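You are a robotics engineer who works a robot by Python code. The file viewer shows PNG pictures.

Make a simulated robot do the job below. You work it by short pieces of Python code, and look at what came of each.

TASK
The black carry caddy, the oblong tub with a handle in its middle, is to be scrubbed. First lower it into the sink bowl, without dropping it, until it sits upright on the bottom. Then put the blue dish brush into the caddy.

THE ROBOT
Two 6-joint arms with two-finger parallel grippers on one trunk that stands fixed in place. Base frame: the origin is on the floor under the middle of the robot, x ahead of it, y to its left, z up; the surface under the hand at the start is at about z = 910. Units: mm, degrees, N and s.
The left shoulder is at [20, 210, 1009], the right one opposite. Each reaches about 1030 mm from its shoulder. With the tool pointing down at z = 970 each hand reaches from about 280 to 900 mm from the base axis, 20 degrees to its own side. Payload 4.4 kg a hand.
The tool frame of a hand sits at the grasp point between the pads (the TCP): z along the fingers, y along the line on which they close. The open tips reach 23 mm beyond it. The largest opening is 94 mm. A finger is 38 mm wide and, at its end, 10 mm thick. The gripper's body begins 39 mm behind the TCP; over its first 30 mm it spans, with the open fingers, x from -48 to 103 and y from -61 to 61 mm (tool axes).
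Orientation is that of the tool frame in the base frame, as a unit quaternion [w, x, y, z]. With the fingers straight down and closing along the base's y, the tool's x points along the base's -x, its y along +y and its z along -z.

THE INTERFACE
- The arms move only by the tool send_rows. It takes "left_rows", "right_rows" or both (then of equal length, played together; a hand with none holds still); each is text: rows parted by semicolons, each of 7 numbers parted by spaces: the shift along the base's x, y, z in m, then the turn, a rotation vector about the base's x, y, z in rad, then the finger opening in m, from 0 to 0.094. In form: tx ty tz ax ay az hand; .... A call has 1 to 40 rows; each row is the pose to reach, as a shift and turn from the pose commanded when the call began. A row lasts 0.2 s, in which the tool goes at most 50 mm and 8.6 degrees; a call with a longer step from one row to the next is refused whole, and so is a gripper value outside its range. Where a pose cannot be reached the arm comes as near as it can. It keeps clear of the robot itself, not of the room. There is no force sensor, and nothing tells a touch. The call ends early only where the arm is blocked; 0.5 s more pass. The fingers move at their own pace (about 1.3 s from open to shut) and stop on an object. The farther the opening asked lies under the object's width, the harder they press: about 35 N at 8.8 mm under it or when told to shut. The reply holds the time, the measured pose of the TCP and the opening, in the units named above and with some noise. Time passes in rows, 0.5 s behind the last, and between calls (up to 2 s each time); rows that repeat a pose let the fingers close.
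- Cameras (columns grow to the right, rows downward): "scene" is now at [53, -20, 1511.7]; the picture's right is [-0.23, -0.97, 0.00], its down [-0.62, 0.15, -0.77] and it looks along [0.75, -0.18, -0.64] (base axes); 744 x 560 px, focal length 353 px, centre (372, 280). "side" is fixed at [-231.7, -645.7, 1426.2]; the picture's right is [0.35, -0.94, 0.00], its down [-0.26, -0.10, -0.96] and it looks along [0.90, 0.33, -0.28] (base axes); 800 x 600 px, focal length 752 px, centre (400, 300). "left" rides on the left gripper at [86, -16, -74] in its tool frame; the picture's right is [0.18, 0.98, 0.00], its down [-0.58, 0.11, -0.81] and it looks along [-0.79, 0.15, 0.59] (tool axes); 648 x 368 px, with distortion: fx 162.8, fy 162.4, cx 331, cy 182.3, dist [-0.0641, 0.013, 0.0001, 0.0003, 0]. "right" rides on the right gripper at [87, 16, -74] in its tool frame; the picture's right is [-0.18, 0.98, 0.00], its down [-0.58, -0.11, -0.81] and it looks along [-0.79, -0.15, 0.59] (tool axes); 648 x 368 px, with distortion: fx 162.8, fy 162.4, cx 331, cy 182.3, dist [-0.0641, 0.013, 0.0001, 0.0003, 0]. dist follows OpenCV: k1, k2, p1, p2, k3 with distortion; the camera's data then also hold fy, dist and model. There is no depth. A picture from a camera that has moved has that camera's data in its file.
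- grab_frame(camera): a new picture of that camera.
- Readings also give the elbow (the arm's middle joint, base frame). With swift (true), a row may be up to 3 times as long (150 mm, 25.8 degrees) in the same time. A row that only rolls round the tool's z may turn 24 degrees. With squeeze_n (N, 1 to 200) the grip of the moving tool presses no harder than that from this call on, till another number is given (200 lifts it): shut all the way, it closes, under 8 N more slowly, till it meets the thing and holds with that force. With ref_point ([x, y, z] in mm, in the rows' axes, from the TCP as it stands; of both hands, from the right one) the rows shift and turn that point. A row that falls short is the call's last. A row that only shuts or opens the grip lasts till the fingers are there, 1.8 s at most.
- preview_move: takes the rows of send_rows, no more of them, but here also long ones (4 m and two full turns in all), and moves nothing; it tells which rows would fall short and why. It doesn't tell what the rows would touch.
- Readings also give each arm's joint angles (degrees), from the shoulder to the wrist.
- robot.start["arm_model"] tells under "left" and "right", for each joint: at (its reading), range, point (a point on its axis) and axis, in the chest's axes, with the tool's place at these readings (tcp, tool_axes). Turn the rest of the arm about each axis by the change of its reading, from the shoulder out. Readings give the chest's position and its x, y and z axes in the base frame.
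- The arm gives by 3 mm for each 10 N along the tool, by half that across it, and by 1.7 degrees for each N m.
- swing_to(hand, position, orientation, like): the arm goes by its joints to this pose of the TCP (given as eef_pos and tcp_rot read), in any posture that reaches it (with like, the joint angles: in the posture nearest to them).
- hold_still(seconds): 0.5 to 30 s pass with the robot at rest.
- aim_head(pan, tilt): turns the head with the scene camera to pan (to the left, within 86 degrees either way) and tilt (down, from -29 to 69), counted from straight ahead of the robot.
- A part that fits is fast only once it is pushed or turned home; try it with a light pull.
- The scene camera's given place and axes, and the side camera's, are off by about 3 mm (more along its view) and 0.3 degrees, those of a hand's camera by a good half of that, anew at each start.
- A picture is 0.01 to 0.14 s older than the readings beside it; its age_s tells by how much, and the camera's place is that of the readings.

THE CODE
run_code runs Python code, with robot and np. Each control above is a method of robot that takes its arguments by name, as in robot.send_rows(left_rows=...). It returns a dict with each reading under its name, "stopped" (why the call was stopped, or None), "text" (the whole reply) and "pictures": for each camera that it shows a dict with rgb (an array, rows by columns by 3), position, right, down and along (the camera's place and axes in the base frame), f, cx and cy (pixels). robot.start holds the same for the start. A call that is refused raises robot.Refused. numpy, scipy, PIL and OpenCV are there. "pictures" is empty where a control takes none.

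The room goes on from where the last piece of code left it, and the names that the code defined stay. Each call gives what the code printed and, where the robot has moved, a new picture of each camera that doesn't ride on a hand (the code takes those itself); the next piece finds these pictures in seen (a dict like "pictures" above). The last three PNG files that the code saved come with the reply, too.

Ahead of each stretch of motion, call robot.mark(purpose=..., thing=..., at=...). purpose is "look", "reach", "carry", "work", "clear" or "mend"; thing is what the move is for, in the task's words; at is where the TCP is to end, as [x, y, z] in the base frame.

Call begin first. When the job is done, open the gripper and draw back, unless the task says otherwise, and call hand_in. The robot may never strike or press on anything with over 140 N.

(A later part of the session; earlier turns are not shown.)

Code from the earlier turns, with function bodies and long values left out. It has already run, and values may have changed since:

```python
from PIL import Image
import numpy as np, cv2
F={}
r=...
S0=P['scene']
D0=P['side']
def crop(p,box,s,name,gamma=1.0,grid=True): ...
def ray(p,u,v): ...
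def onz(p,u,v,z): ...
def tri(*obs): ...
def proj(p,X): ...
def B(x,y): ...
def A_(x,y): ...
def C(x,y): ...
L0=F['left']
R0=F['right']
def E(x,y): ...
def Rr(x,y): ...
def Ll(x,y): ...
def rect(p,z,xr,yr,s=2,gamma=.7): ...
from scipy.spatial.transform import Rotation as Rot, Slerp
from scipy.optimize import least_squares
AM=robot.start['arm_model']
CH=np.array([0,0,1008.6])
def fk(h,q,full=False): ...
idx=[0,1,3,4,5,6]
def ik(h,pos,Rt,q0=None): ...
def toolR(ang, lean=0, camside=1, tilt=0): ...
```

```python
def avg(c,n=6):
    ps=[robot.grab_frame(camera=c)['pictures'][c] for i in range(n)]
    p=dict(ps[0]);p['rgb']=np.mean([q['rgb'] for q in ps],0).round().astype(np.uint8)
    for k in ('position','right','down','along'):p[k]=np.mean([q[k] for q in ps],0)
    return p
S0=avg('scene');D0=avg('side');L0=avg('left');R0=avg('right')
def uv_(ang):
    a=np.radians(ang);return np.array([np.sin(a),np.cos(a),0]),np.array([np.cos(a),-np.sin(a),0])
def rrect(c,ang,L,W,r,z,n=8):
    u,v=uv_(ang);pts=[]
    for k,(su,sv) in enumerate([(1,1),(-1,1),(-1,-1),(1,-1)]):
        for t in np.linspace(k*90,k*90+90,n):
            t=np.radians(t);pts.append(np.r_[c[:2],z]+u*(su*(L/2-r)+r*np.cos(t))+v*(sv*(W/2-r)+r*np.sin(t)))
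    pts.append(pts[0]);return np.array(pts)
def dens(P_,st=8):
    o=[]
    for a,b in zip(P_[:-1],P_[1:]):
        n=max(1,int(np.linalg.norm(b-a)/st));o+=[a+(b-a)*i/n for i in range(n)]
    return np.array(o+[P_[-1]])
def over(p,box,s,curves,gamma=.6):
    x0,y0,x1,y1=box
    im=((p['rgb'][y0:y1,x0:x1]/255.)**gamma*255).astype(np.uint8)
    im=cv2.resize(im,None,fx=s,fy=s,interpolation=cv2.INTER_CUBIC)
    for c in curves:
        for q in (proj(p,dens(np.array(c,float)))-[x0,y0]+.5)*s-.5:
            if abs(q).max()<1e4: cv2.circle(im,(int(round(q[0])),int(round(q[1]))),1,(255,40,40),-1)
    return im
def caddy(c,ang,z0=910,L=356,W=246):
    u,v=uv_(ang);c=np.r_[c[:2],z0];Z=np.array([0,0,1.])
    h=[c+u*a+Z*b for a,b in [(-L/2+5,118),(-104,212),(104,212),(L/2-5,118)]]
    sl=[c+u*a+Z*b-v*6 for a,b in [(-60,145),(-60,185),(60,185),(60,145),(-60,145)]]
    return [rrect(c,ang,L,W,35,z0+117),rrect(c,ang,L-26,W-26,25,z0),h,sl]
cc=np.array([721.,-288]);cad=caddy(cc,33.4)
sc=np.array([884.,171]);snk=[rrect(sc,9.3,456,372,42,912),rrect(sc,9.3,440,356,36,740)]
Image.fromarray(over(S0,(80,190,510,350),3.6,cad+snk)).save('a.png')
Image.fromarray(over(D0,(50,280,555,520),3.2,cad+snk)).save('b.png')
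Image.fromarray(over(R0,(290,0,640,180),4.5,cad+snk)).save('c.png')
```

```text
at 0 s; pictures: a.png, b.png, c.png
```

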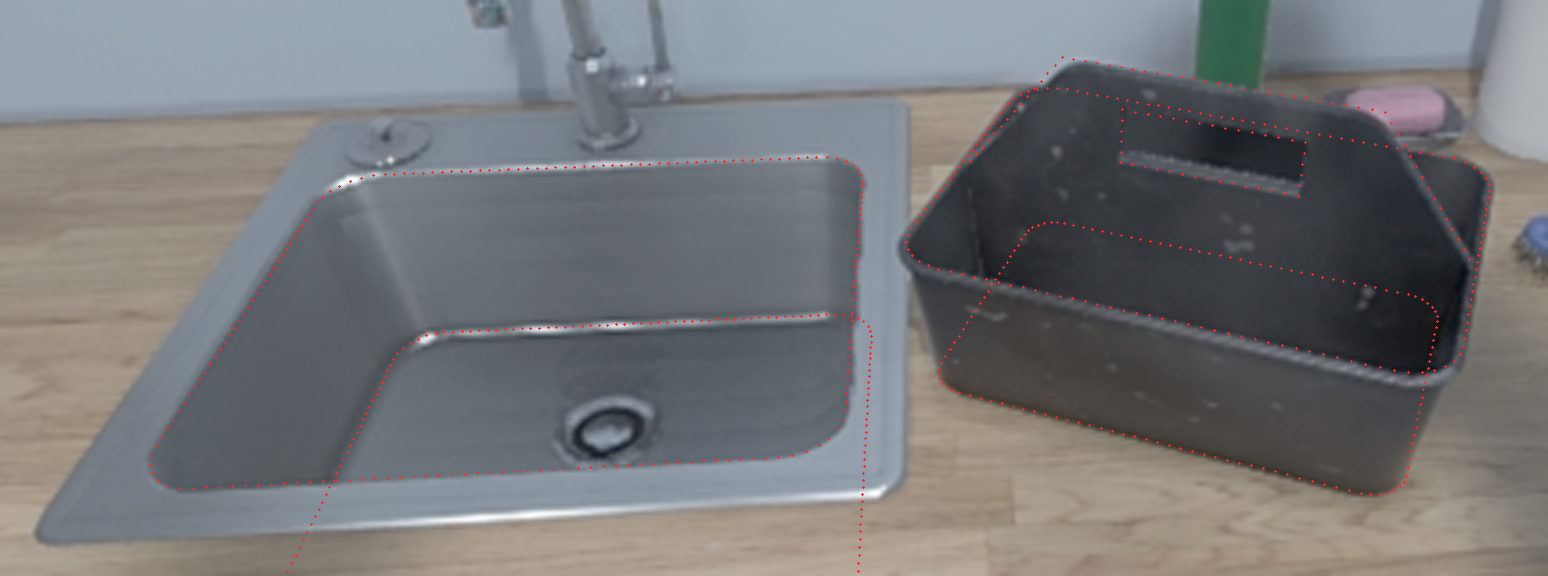

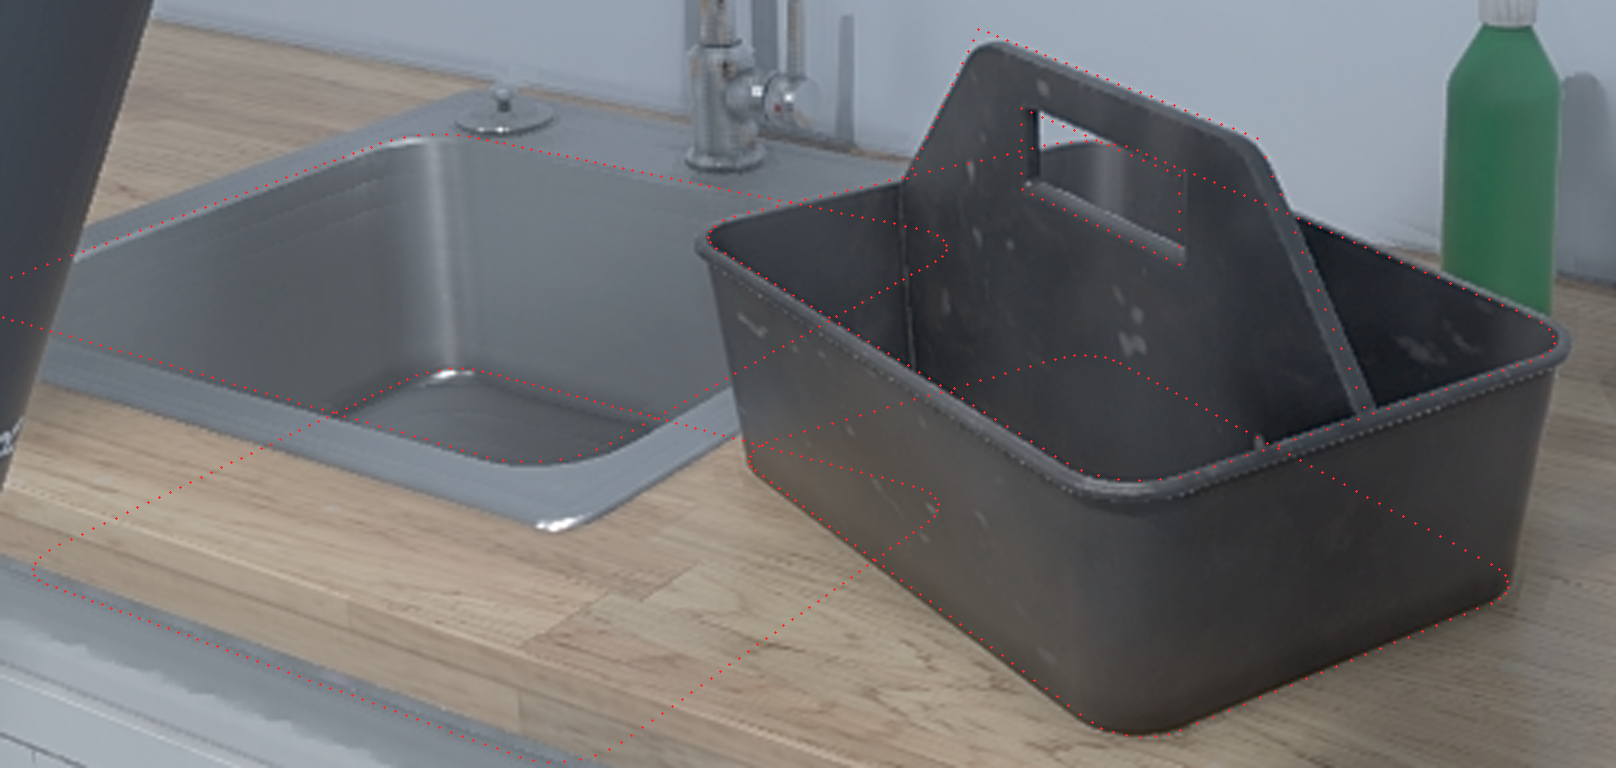

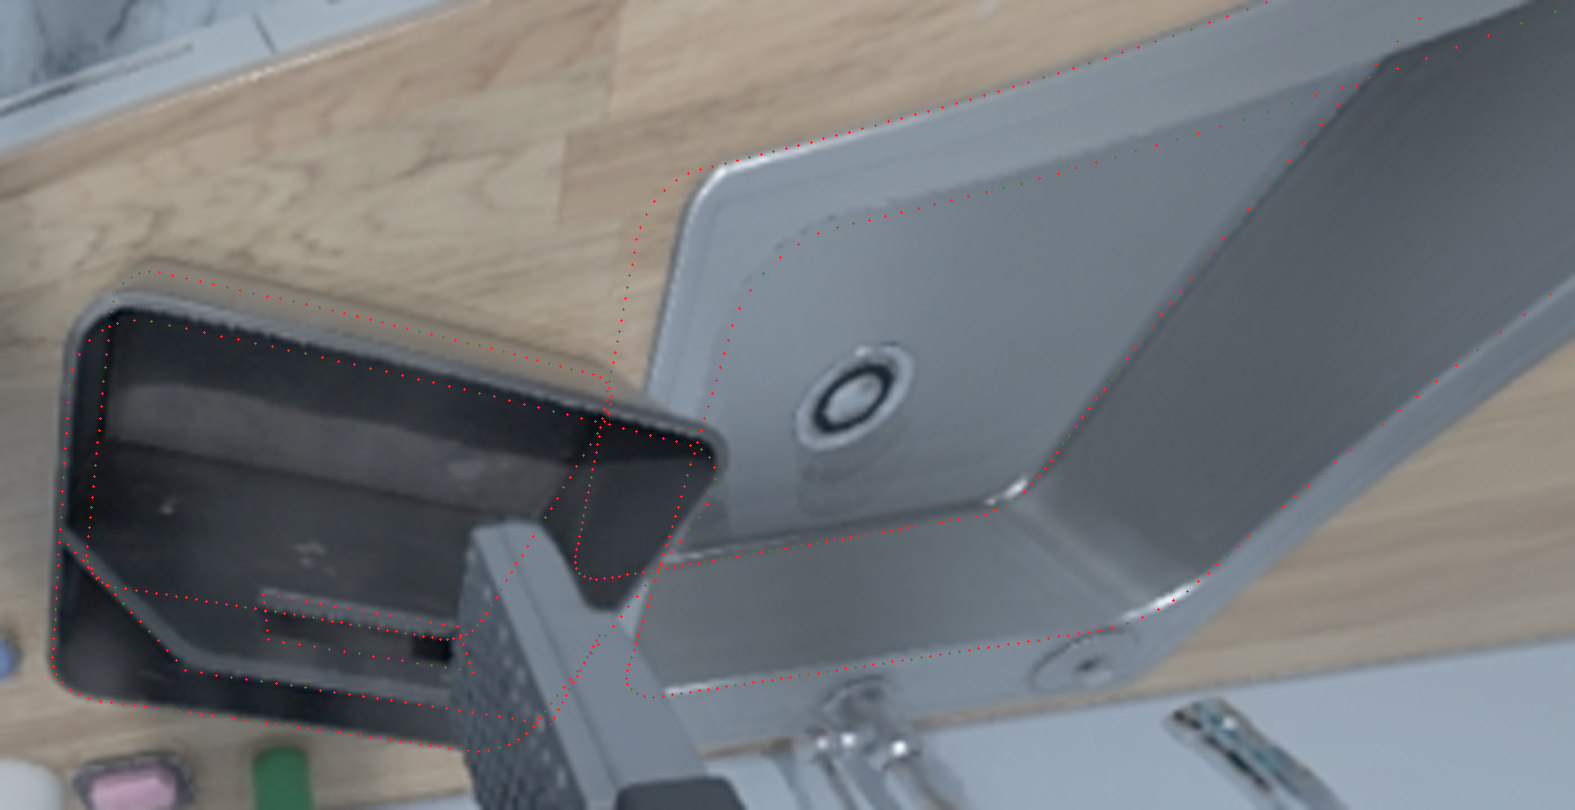

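```python
def q2R(q):return Rot.from_quat([q[1],q[2],q[3],q[0]]).as_matrix()
def tool(h,st=None):
    st=st or robot.start;return np.array(st[h+'_eef_pos'],float),q2R(st[h+'_tcp_rot'])
def tcur(h,curves,st=None):
    p,R=tool(h,st);return [np.array(c,float)@R.T+p for c in curves]
def boxz(x0,x1,y0,y1,z):return [(x0,y0,z),(x1,y0,z),(x1,y1,z),(x0,y1,z),(x0,y0,z)]
G=[boxz(-19,19,47,57,23),boxz(-19,19,-57,-47,23),boxz(-48,48,-61,61,-39),boxz(-48,48,-61,61,-69)]
Image.fromarray(over(D0,(230,0,440,220),5,tcur('right',G))).save('a.png')
Image.fromarray(over(S0,(420,0,600,190),5,tcur('right',G))).save('b.png')
Image.fromarray(over(S0,(80,0,300,200),5,tcur('left',G))).save('c.png')
```

```text
at 0 s; pictures: a.png, b.png, c.png
```

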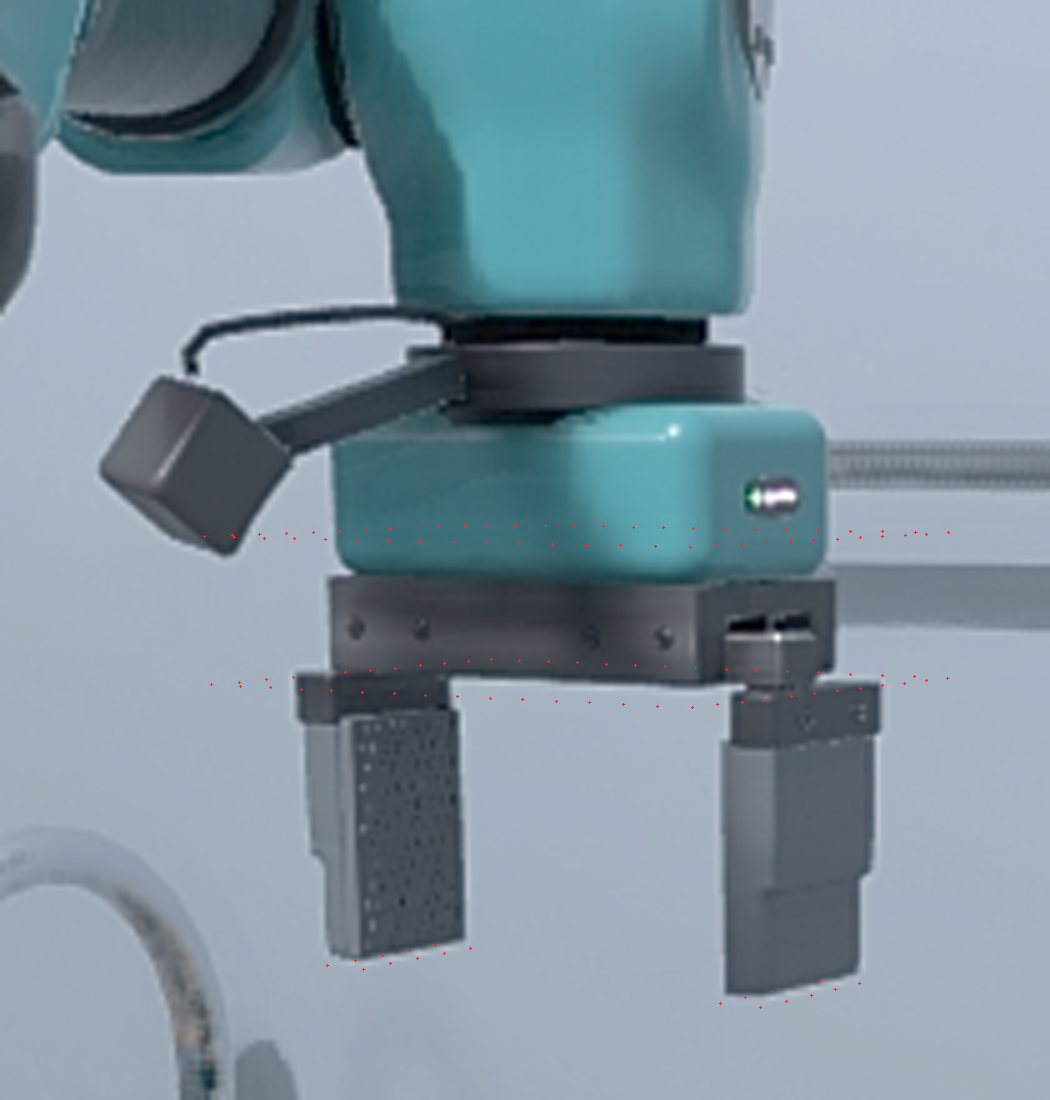

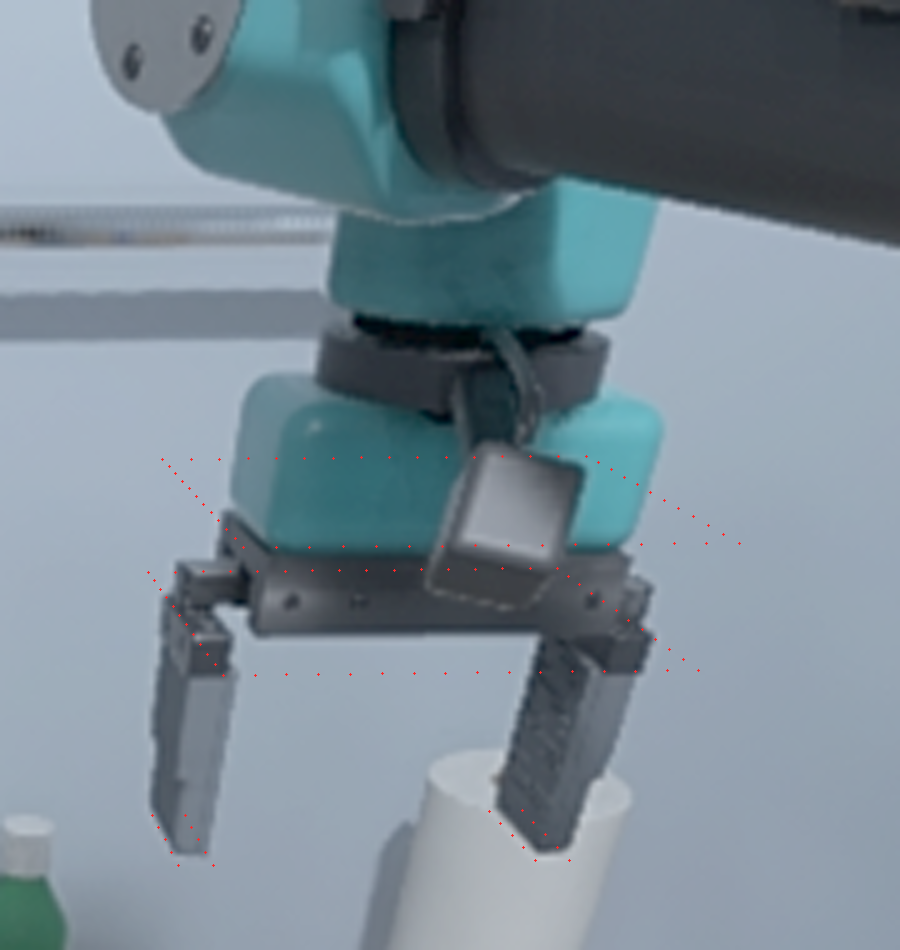

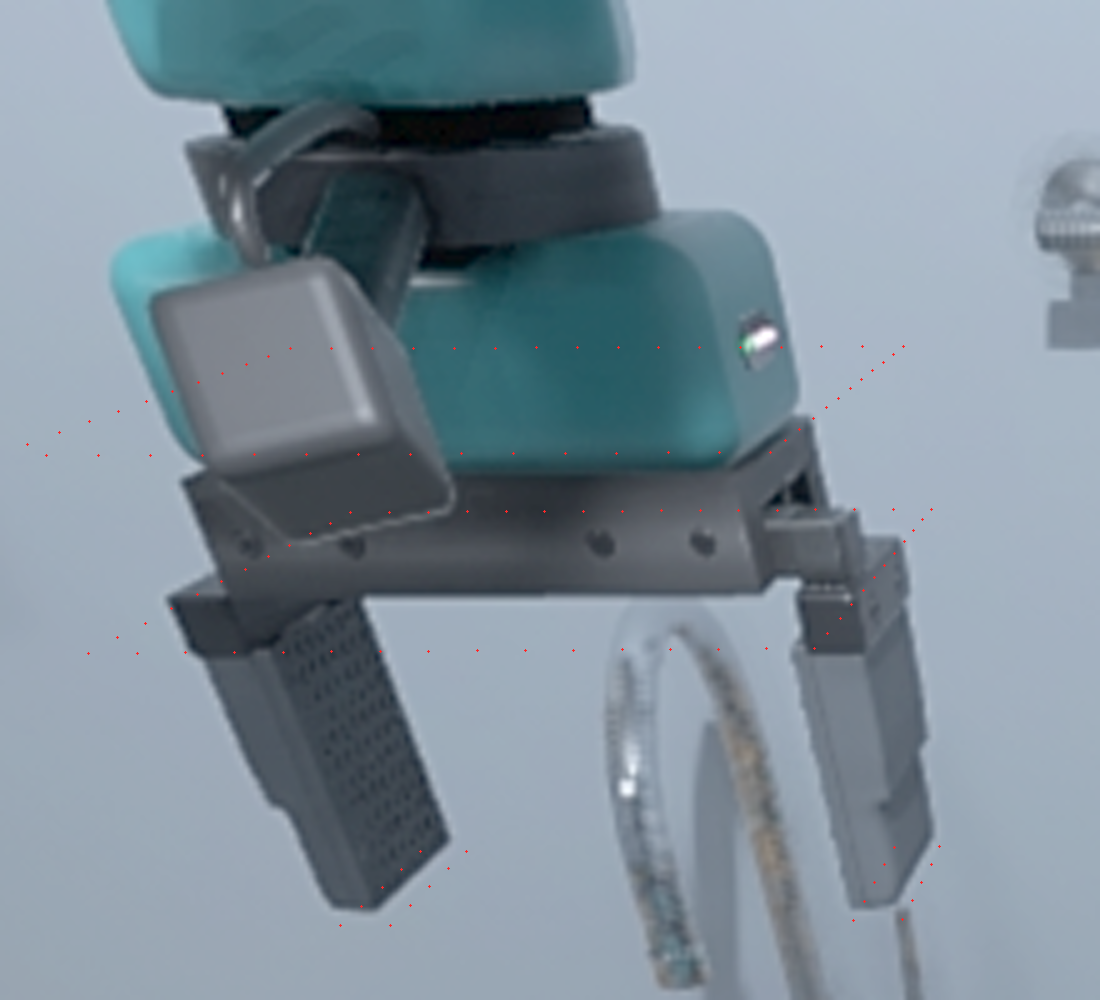

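```python
def patch(p,c,r,s,gamma=.7):
    cx,cy=int(round(c[0])),int(round(c[1]))
    im=cv2.copyMakeBorder(p['rgb'],60,60,60,60,cv2.BORDER_CONSTANT)
    if not(-20<cx<p['rgb'].shape[1]+20 and -20<cy<p['rgb'].shape[0]+20): return np.zeros(((2*r+1)*s,(2*r+1)*s,3),np.uint8)
    im=im[cy+60-r:cy+61+r,cx+60-r:cx+61+r].astype(float)
    lo,hi=np.percentile(im,.5),np.percentile(im,99.5);im=np.clip((im-lo)/(hi-lo),0,1)**gamma*255
    im=cv2.resize(im.astype(np.uint8),None,fx=s,fy=s,interpolation=cv2.INTER_CUBIC)
    m=r*s+s//2
    cv2.drawMarker(im,(m,m),(255,0,0),cv2.MARKER_CROSS,8,1)
    cv2.putText(im,f'{cx},{cy}',(2,12),0,.45,(255,255,0),1)
    return im
LM={'drain':(905,166,745),'plug':(1144.7,327,931),'spout':(932,167.6,1114.7),'hole':(535,-570.5,921),'wood':onz(S0,362,322.5,910),'wood2':onz(S0,338.5,236,910),'soap':(1010,-600,935),'tapb':(1125,140,915)}
cams=[S0,D0,L0,R0]
ks=list(LM)
for j,nm in enumerate('ab'):
    Image.fromarray(np.vstack([np.hstack([patch(p,proj(p,LM[k])[0],16,9) for p in cams]) for k in ks[j*4:j*4+4]])).save(nm+'.png')
print(LM)
```

```text
{'drain': (905, 166, 745), 'plug': (1144.7, 327, 931), 'spout': (932, 167.6, 1114.7), 'hole': (535, -570.5, 921), 'wood': array([ 616.6, -132. ,  910. ]), 'wood2': array([1000.8, -139.8,  910. ]), 'soap': (1010, -600, 935), 'tapb': (1125, 140, 915)}
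at 0 s; pictures: a.png, b.png
```

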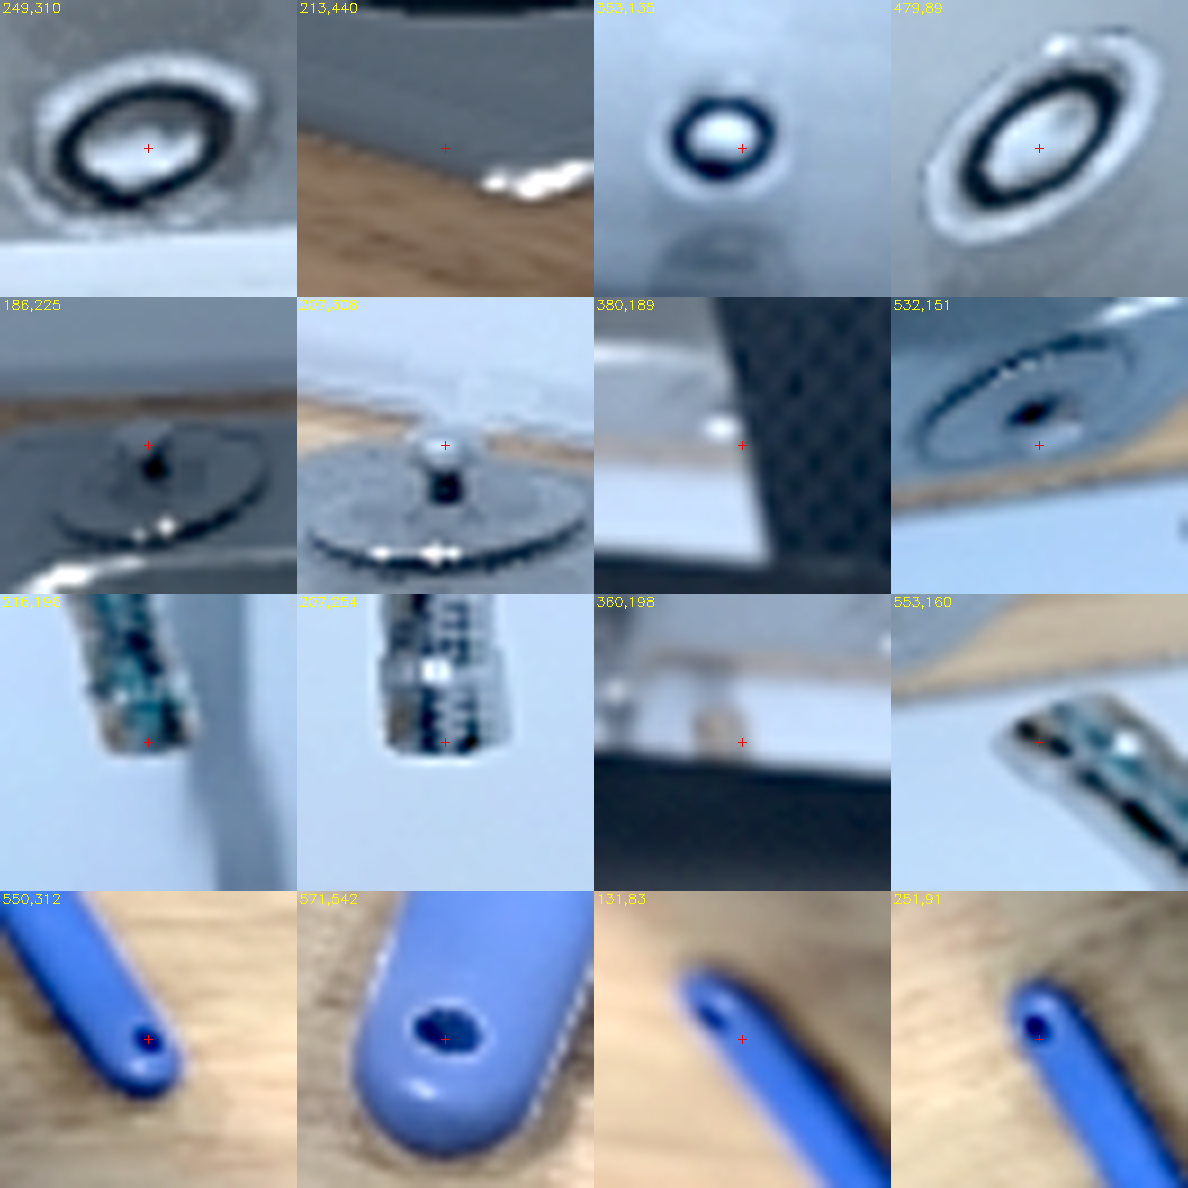

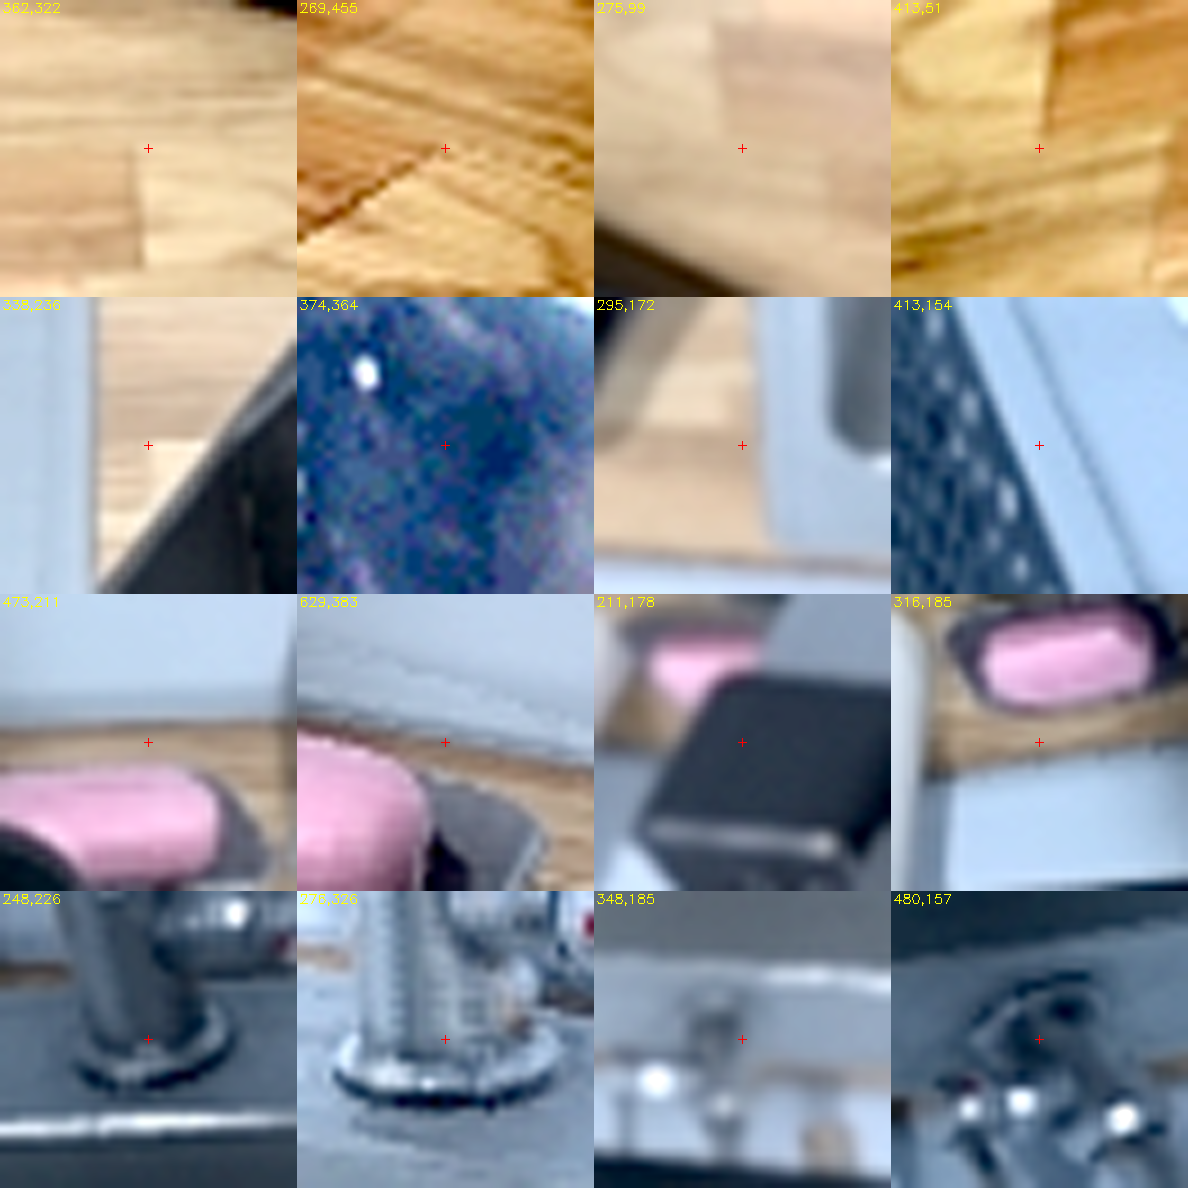

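```python
def pp(ci,row,c,x,y): return (ci,c[0]+(x-(148+297*ci))/9,c[1]+(y-(148+297*row))/9)
def b_(x,y):return (0,)+B(x,y)[1:]
def a_(x,y):return (0,)+A_(x,y)[1:]
def c_(x,y):return (1,)+C(x,y)[1:]
def e_(x,y):return (1,)+E(x,y)[1:]
def r_(x,y):return (3,)+Rr(x,y)[1:]
OBS={
'drain':[pp(0,0,(249,310),144,146),pp(2,0,(353,135),723,138),pp(3,0,(479,89),1042,139)],
'plugneck':[pp(0,1,(186,225),154,466),pp(1,1,(207,308),446,485),pp(3,1,(532,151),1033,413)],
'spout':[pp(0,2,(216,196),150,738),pp(1,2,(207,254),447,742),pp(3,2,(553,160),1048,722)],
'hole':[pp(0,3,(550,312),148,1039),pp(1,3,(571,542),448,1032),pp(2,3,(131,83),712,1014),pp(3,3,(251,91),1036,1027)],
'wood':[pp(0,0,(362,322),134,146),pp(1,0,(269,455),438,155),pp(2,0,(275,99),724,135),pp(3,0,(413,51),1046,135)],
'wood2':[pp(0,1,(338,236),155,440),pp(2,1,(295,172),727,427)],
'tapb':[pp(0,3,(248,226),153,1045),pp(1,3,(275,326),446,1065),pp(3,3,(480,157),1040,1020)],
's1':[b_(396,131),c_(484,129)],'s2':[b_(268,211),c_(392,232)],'s3':[b_(530,318),c_(602,412),r_(641,374)],'s4':[b_(521,343),c_(595,452),r_(645,358)],
'sLL':[b_(357,224),c_(463,253)],'sLR':[b_(604,275),c_(661,352),r_(590,406)],'sUR':[b_(615,197),c_(662,234)],
'div':[b_(845,364),c_(888,532),r_(375,345)],'o1':[b_(170,436),c_(120,425)],'o2':[b_(482,562),c_(345,657)],'lever':[a_(902,361),e_(995,453)],
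}
pr,Rr_=tool('right');pl,Rl_=tool('left')
# fingertip corners: unknown half width w and tip z t
def dd(x,y):return (1,230+x/5-.5,y/5-.5)
def ss(x,y):return (0,420+x/5-.5,y/5-.5)
def sl(x,y):return (0,80+x/5-.5,y/5-.5)
TIP=[('right',(1,47),dd(362,957)),('right',(-1,47),dd(464,938)),('right',(1,-47),dd(725,993)),('right',(-1,-57),dd(858,971)),('right',(1,-57),dd(762,994)),
('right',(1,47),ss(207,853)),('right',(1,-47),ss(538,851)),('right',(-1,-47),ss(497,806)),
('left',(1,47),sl(376,910)),('left',(-1,47),sl(450,840)),('left',(1,-47),sl(853,906))]
def adj(p,x):
    q=dict(p);R=Rot.from_rotvec(x[3:]/1000).as_matrix();q['position']=p['position']+x[:3]
    for k in('right','down','along'):q[k]=R@p[k]
    return q
names=list(OBS)
X0=np.array([tri(*[(cams[o[0]],o[1],o[2]) for o in OBS[k]])[0] for k in names])
def res(x):
    cs=[adj(cams[i],x[6*i:6*i+6]) for i in range(4)];r=[]
    for i in range(4):
        r+=list(x[6*i:6*i+3]/(3 if i<2 else 2.5))+list(x[6*i+3:6*i+6]/(5 if i<2 else 5))
    w,t=x[24:26];r+=[(w-19)/2,(t-23)/1.5]
    X=x[26:].reshape(-1,3)
    for k,Xk in zip(names,X):
        for ci,u,v in OBS[k]: r+=list((proj(cs[ci],Xk)[0]-(u,v))/(0.5 if ci!=1 else .8))
        if k.startswith('wood'): r.append((Xk[2]-910)/2)
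    for h,(sx,y),(ci,u,v) in TIP:
        p,R=tool(h);r+=list((proj(cs[ci],p+R@[sx*w,y,t])[0]-(u,v))/1.2)
    return np.array(r)
sol=least_squares(res,np.r_[np.zeros(24),19,23,X0.ravel()],loss='soft_l1')
cov=np.linalg.inv(sol.jac.T@sol.jac);sd=np.sqrt(np.diag(cov))
print(sol.cost,sol.x[:24].reshape(4,6),sol.x[24:26])
for k,X,s in zip(names,sol.x[26:].reshape(-1,3),sd[26:].reshape(-1,3)):print(k,X,s)
CA={k:sol.x[6*i:6*i+6] for i,k in enumerate(['scene','side','left','right'])}
S1,D1,L1,R1=[adj(cams[i],sol.x[6*i:6*i+6]) for i in range(4)]
```

```text
11.408526475585303 [[ 2.   0.1 -1.4 -3.1  3.9 -1.6]
 [ 1.7  0.1 -1.5  2.7  2.2  0. ]
 [-0.1  3.2  1.7  2.6 -3.6  1.7]
 [ 1.  -0.7 -0.4 -2.2  0.2 -1.2]] [17.9 22.5]
drain [904.8 163.4 740.9] [6.  3.3 5.9]
plugneck [1130.2  319.2  924.2] [8.4 5.  4.7]
spout [ 923.3  161.8 1114.8] [5.  2.7 2.7]
hole [ 531.  -570.1  922.1] [2.4 1.7 2.3]
wood [ 615.  -131.3  909.6] [2.4 1.5 1.7]
wood2 [ 995.1 -143.2  910. ] [5.5 2.4 2. ]
tapb [1106.5  132.4  915. ] [7.9 3.6 4.5]
s1 [ 736.6 -250.2 1108. ] [3.  1.3 2. ]
s2 [ 769.7 -198.2 1052.3] [3.4 1.4 2.3]
s3 [ 696.  -310.1 1021.4] [2.8 1.4 2.2]
s4 [ 697.4 -307.2 1005.7] [2.7 1.4 2.2]
sLL [ 746.5 -236.7 1054.9] [3.3 1.4 2.3]
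sLR [ 681.5 -337.1 1052.7] [2.6 1.3 2.1]
sUR [ 681.4 -336.8 1094.7] [2.8 1.3 2.1]
div [ 621.3 -433.2 1026.9] [2.5 1.4 2. ]
o1 [ 675.3 -129.1  999.3] [3.  1.4 2.3]
o2 [ 595.7 -255.4  965. ] [2.6 1.4 2.2]
lever [1099.    67.3 1065.3] [7.3 2.9 3.5]
at 0 s; pictures: none, as the robot has not moved
```

```python
def sd_rr(pts,c,ang,L,W,r):
    u,v=uv_(ang);d=np.atleast_2d(pts)[:,:2]-np.array(c[:2]);a=np.abs(d@u[:2])-(L/2-r);b=np.abs(d@v[:2])-(W/2-r)
    return np.hypot(np.maximum(a,0),np.maximum(b,0))+np.minimum(np.maximum(a,b),0)-r
cs1=[S1,D1,L1,R1]
def Z(o,z):return onz(cs1[o[0]],o[1],o[2],z)
rim=[a_(*q) for q in [(250,1082),(460,1072),(800,1052),(1090,1036),(215,1025),(320,860),(425,692),(1183,940),(1190,800),(1198,670),(560,643),(850,631),(1130,621),(1160,1008),(213,1068)]]+[e_(*q) for q in [(420,1043),(600,1096),(100,955),(820,1055),(900,1010),(95,848),(400,735),(600,702),(850,765),(690,1103)]]
pts=np.array([Z(o,912) for o in rim])
s=least_squares(lambda x:sd_rr(pts,x[:2],*x[2:]),[880,168,9.3,456,372,42],loss='soft_l1');print('sink',s.x,s.fun)
SK=s.x
u,v=uv_(SK[2])
for z in (730,740,750):
    print(z,[((Z(a_(*q),z)-np.r_[SK[:2],z])@np.c_[u,v]).round(0).tolist() for q in [(620,866),(850,853),(1140,839),(540,920),(470,1060)]],
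      [((Z(e_(*q),z)-np.r_[SK[:2],z])@np.c_[u,v]).round(0).tolist() for q in [(440,1035),(500,1008),(650,1005),(780,1045)]],
      [((Z((2,)+Ll(*q)[1:],z)-np.r_[SK[:2],z])@np.c_[u,v]).round(0).tolist() for q in [(300,429),(540,452),(248,250),(245,380),(750,270),(700,370)]])
X=dict(zip(names,sol.x[26:].reshape(-1,3)))
for k in('drain','spout','tapb'):print(k,(X[k]-np.r_[SK[:2],0])@np.c_[u,v],X[k][2])
# caddy
bot=[b_(*q) for q in [(140,548),(400,615),(680,685),(745,675)]]+[c_(*q) for q in [(130,617),(330,770),(530,922),(680,924),(860,850),(1050,767),(600,939)]]
pb=np.array([Z(o,910) for o in bot])
ro=[b_(*q) for q in [(48,350),(90,285),(873,262),(855,390),(835,490),(820,212)]]+[c_(*q) for q in [(48,325),(1144,450),(150,279),(280,251),(900,326),(1050,391)]]+[r_(*q) for q in [(500,77),(800,148),(1050,210),(1110,255),(1040,355),(368,200),(355,450),(450,528),(750,571)]]
po=np.array([Z(o,1025) for o in ro])
s=least_squares(lambda x:np.r_[sd_rr(po,x[:2],x[2],x[3],x[4],x[5]),sd_rr(pb,x[:2],x[2],x[6],x[7],x[5]-12)],[718,-289,33.4,366,256,38,330,220],loss='soft_l1');print('caddy',s.x,s.fun)
CD=s.x;u,v=uv_(CD[2])
for k in('s1','s2','s3','s4','sLL','sLR','sUR','div'):print(k,(X[k]-np.r_[CD[:2],0])@np.c_[u,v],X[k][2])
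def onplane(o,p0,n):
    O,d=ray(cs1[o[0]],o[1],o[2]);return O+d*((p0-O)@n)/(d@n)
for o in [b_(320,87),b_(500,117),b_(670,147),c_(440,74),c_(580,128),c_(725,187)]:
    q=onplane(o,np.r_[CD[:2],0]+v*4,v);print((q-np.r_[CD[:2],0])@u,q[2])
```

```text
sink [873.7 165.8   8.7 454.9 366.5  42.7] [ -1.1  -1.   -1.1  -0.5   0.3   0.8   2.5  -0.8  -1.   -0.4   2.4   2.1  -0.   -0.9   0.5   0.5   2.3   1.6   1.7   2.5  -4.3  -5.2  -1.3 -17.6
   0.8]
730 [[185.0, 189.0], [31.0, 191.0], [-168.0, 190.0], [222.0, 137.0], [224.0, 10.0]] [[235.0, 107.0], [232.0, 150.0], [161.0, 193.0], [61.0, 187.0]] [[-156.0, 185.0], [91.0, 186.0], [-214.0, -13.0], [-212.0, 129.0], [214.0, -51.0], [214.0, 61.0]]
740 [[178.0, 177.0], [26.0, 178.0], [-170.0, 178.0], [215.0, 125.0], [217.0, -1.0]] [[217.0, 92.0], [215.0, 134.0], [145.0, 177.0], [46.0, 170.0]] [[-156.0, 176.0], [88.0, 177.0], [-214.0, -20.0], [-212.0, 120.0], [208.0, -57.0], [208.0, 53.0]]
750 [[172.0, 164.0], [22.0, 166.0], [-172.0, 165.0], [208.0, 113.0], [210.0, -11.0]] [[200.0, 76.0], [198.0, 118.0], [128.0, 160.0], [32.0, 154.0]] [[-156.0, 167.0], [84.0, 167.0], [-213.0, -26.0], [-211.0, 111.0], [203.0, -63.0], [203.0, 45.0]]
drain [ 2.5 31.1] 740.9220889497745
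spout [ 3.6 49.7] 1114.752544894992
tapb [  2.5 235.2] 914.9642303095975
caddy [ 715.9 -288.7   33.4  358.4  259.1   35.8  325.6  219.8] [ 0.7 -0.6 -0.7  0.6 -0.8  5.1 -0.6  1.1  2.1  0.2  1.3 -0.2  0.9 -0.5 -0.3  0.2 -4.9  0.1 -0.1 -4.6 -2.6 -1.3 -0.3 -0.6 -0.1  0.6  1.7  2.3  1.
  1.1 -0.9 -1.9]
s1 [43.5 -3.9] 1108.0206593163102
s2 [105.2  -4.9] 1052.2842010180125
s3 [-28.9  -4.8] 1021.4282346853444
s4 [-25.6  -5.3] 1005.7013762509954
sLL [60.2 -3.1] 1054.8561053477729
sLR [-59.4  -2.1] 1052.6741915213142
sUR [-59.2  -2.3] 1094.7366254721535
div [-172.8    0.5] 1026.9336694579206
83.12976768290277 1119.2079650374953
-2.287549923148412 1119.8354173495243
-78.89044985373891 1119.589656775495
83.80523564244366 1118.3103617203926
-4.485339888133663 1118.612640832619
-85.2925830646932 1117.8282918370974
at 0 s; pictures: none, as the robot has not moved
```

```python
from scipy.interpolate import PchipInterpolator, CubicSpline
rs=[robot.grab_frame(camera='right') for i in range(8)]
CMD=[np.mean([r['right_eef_pos'] for r in rs],0),Rot.from_matrix([q2R(r['right_tcp_rot']) for r in rs]).mean().as_matrix()]
print(CMD)
def rows(poses,base=None):
    p0,R0_=base or CMD
    return '; '.join(' '.join(f'{x:.5f}' for x in np.r_[(p-p0)/1000,Rot.from_matrix(R@R0_.T).as_rotvec(),g/1000]) for p,R,g in poses)
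SC=np.array([874.,166,0]);SA=9.0;su,sv=uv_(SA);Zu=np.array([0,0,1.])
CC=np.array([716.,-289,910]);CA_=33.4
LEAN=30;OFF=-25;GH=206.5
def cadR(ang,tilt=0):
    u,v=uv_(ang);return Rot.from_rotvec(-u*np.radians(tilt)).as_matrix()@np.c_[v,u,Zu]
def tcp_of(c,ang,tilt=0):
    return np.array(c)+cadR(ang,tilt)@[0,OFF,GH],toolR(ang,LEAN,1,tilt)
def sk(a,b,z):return SC+su*a+sv*b+Zu*z
WP=[(CC,CA_,0),(CC+[0,8,35],32,0),((745,-100,950),20,2),(sk(-48,-58,945),9,6),(sk(-42,-52,900),9,5),(sk(-28,-37,800),9,0),(sk(-28,-37,738),9,0)]
q=None
for w in WP:
    p,R=tcp_of(*w);q,e=ik('right',p,R,q);print(p,q,round(e,1))
r=robot.preview_move(right_rows=rows([(*tcp_of(*w),50) for w in WP]));print(r['text'])
```

```text
Traceback (most recent call last):
  File "code11", line 4, in <module>
    CMD=[np.mean([r['right_eef_pos'] for r in rs],0),Rot.from_matrix([q2R(r['right_tcp_rot']) for r in rs]).mean().as_matrix()]
                  ~^^^^^^^^^^^^^^^^^
KeyError: 'right_eef_pos'
at 0 s; pictures: none, as the robot has not moved
```

```python
print(rs[0].keys(),rs[0]['text'])
CMD=list(tool('right'))
def rows(poses,base=None):
    p0,R0_=base or CMD
    return '; '.join(' '.join(f'{x:.5f}' for x in np.r_[(p-p0)/1000,Rot.from_matrix(R@R0_.T).as_rotvec(),g/1000]) for p,R,g in poses)
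SC=np.array([874.,166,0]);SA=9.0;su,sv=uv_(SA);Zu=np.array([0,0,1.])
CC=np.array([716.,-289,910]);CA_=33.4
LEAN=30;OFF=-25;GH=206.5
def cadR(ang,tilt=0):
    u,v=uv_(ang);return Rot.from_rotvec(-u*np.radians(tilt)).as_matrix()@np.c_[v,u,Zu]
def tcp_of(c,ang,tilt=0):
    return np.array(c)+cadR(ang,tilt)@[0,OFF,GH],toolR(ang,LEAN,1,tilt)
def sk(a,b,z):return SC+su*a+sv*b+Zu*z
WP=[(CC,CA_,0),(CC+[0,8,35],32,0),((745,-100,950),20,2),(sk(-48,-58,945),9,6),(sk(-42,-52,900),9,5),(sk(-28,-37,800),9,0),(sk(-28,-37,738),9,0)]
q=None
for w in WP:
    p,R=tcp_of(*w);q,e=ik('right',p,R,q);print(p,q,round(e,1))
r=robot.preview_move(right_rows=rows([(*tcp_of(*w),50) for w in WP]));print(r['text'])
```

```text
dict_keys(['stopped', 'text', 'taken', 'pictures']) taken
[ 702.2 -309.9 1116.5] [  0.4  30.2   0.   77.1   6.6  56.9 117.3] 0.0
[ 702.8 -302.2 1151.5] [ -1.3  29.5   0.   73.5   6.2  61.5 118.3] 0.0
[ 729.7 -121.  1156.4] [-15.2  37.    0.   69.    5.1  60.9 120.6] 0.0
[ 784.   106.3 1150.4] [-28.5  59.8   0.   36.3   3.4  71.1 123.4] 0.0
[ 794.4  110.8 1105.7] [-27.3  62.4   0.   37.1   4.3  68.5 122.2] 0.0
[ 829.2  119.4 1006.5] [-24.1  81.    0.   10.    7.   81.  121.7] 0.6
[829.2 119.4 944.5] [-22.7  77.8   0.   26.    7.6  68.5 118.6] 0.0
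every row is in reach
at 0 s; pictures: scene, side
```

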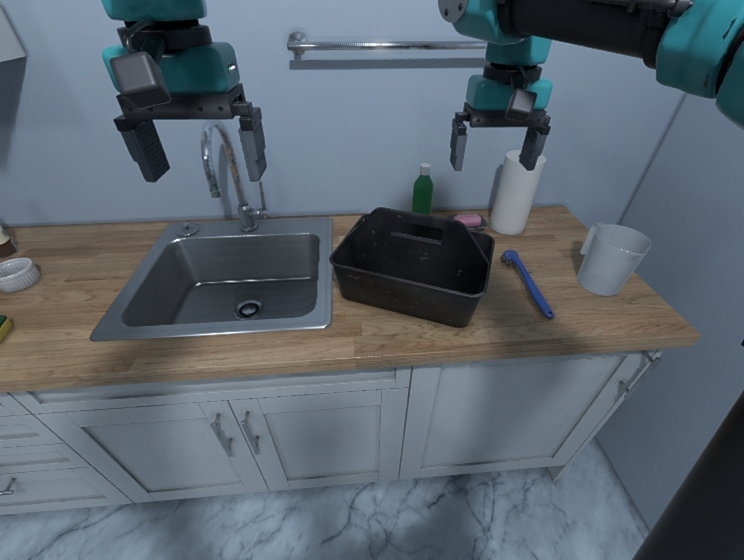

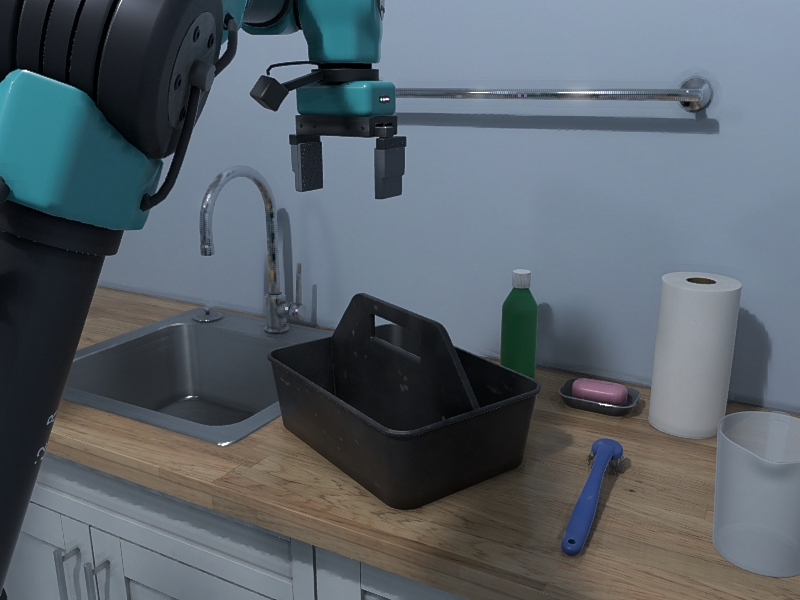

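```python
from scipy.spatial.transform import RotationSpline
LEAN=31;OFF=-30;GH=206.5
def path(wps,vmax=40,wmax=7.5,nmin=3,ease=.3):
    # wps: list of (pos,R,gap), first = present; returns eased rows
    Pp=np.array([w[0] for w in wps],float);Rs=Rot.from_matrix([w[1] for w in wps]);g=np.array([w[2] for w in wps],float)
    d=np.maximum(np.linalg.norm(np.diff(Pp,axis=0),axis=1)/vmax,np.degrees((Rs[1:]*Rs[:-1].inv()).magnitude())/wmax)
    s=np.r_[0,np.cumsum(np.maximum(d,1e-3))]
    fp=PchipInterpolator(s,Pp);rv=(Rs*Rs[0].inv()).as_rotvec();fr=PchipInterpolator(s,rv)
    ss_=np.linspace(0,s[-1],600);pp_=fp(ss_);rr=Rot.from_rotvec(fr(ss_))
    L=np.r_[0,np.cumsum(np.maximum(np.linalg.norm(np.diff(pp_,axis=0),axis=1)/vmax,np.degrees((rr[1:]*rr[:-1].inv()).magnitude())/wmax)+1e-9)]
    n=max(nmin,int(np.ceil(L[-1]/(1-ease))))
    t=np.linspace(0,1,1001);vel=np.minimum(1,np.minimum(t,1-t)/ease);vel=(1-np.cos(np.pi*vel))/2;c=np.cumsum(vel);c/=c[-1]
    si=np.interp(np.interp(np.arange(1,n+1)/n,t,c)*L[-1],L,ss_)
    return [(fp(x),(Rot.from_rotvec(fr(x))*Rs[0]).as_matrix(),float(np.interp(x,s,g))) for x in si]
ST=robot.start
def go(poses,**k):
    global ST,CMD
    r=robot.send_rows(right_rows=rows(poses),**k);ST=r
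    CMD=[np.array(poses[-1][0]),poses[-1][1]]
    p,R=tool('right',r)
    print('stopped',r['stopped'],'t',r['t'],'pos',p,'err',p-CMD[0],'rot err',np.degrees(Rot.from_matrix(R@CMD[1].T).as_rotvec()),'gap',r['right_finger_gap'],r['right_joint angles'])
    return r
gp,gR=tcp_of(CC,CA_)
pre=gp-gR[:,2]*55
mid=gp-gR[:,2]*115+[-12,8,0]
Rm=Slerp([0,1],Rot.from_matrix([CMD[1],gR]))(.82).as_matrix()
pl1=path([(*CMD,94),(mid,Rm,55),(pre,gR,50)],wmax=8,ease=.22)
print(len(pl1),robot.preview_move(right_rows=rows(pl1))['text'])
robot.mark(purpose='reach',thing='black carry caddy (handle)',at=gp.round().tolist())
r=go(pl1);print(r['pictures'].keys())
def snap(c,n=3):return adj(avg(c,n),CA[c]) if c in('scene','side') else avg(c,n)
S2,D2,R2=snap('scene'),snap('side'),snap('right')
def fing(g):return [boxz(-18,18,g/2,g/2+10,22.5),boxz(-18,18,-g/2-10,-g/2,22.5)]
def caddy(c,ang,tilt=0,sag=0):
    M=cadR(ang,tilt)@Rot.from_rotvec([-np.radians(sag),0,0]).as_matrix()
    cur=[rrect(np.zeros(3),0,360,259,36,115),rrect(np.zeros(3),0,326,220,24,0),np.array([(0,-173,117),(0,-100,205),(0,-88,209.5),(0,88,209.5),(0,100,205),(0,173,117)]),np.array([(-4,a,b) for a,b in [(-60,144),(-60,185),(60,185),(60,144),(-60,144)]])]
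    return [k@M.T+np.array(c) for k in cur]
cv=caddy(CC,CA_)+tcur('right',fing(50),ST)
Image.fromarray(over(D2,(255,150,555,450),3.5,cv)).save('a.png')
Image.fromarray(over(S2,(320,130,520,330),5,cv)).save('b.png')
Image.fromarray(over(R2,(130,0,530,260),3.2,cv)).save('c.png')
```

```text
19 every row is in reach
stopped None t 4.5 pos [ 684.2 -337.7 1164.2] err [ 0.3 -0.   0.6] rot err [-0.3 -0.1 -0.2] gap 50.2 [1.5, 26.5, 0.0, 74.9, 7.3, 62.2, 116.6]
dict_keys([])
at 4 s; pictures: scene, side, a.png, b.png, c.png
```

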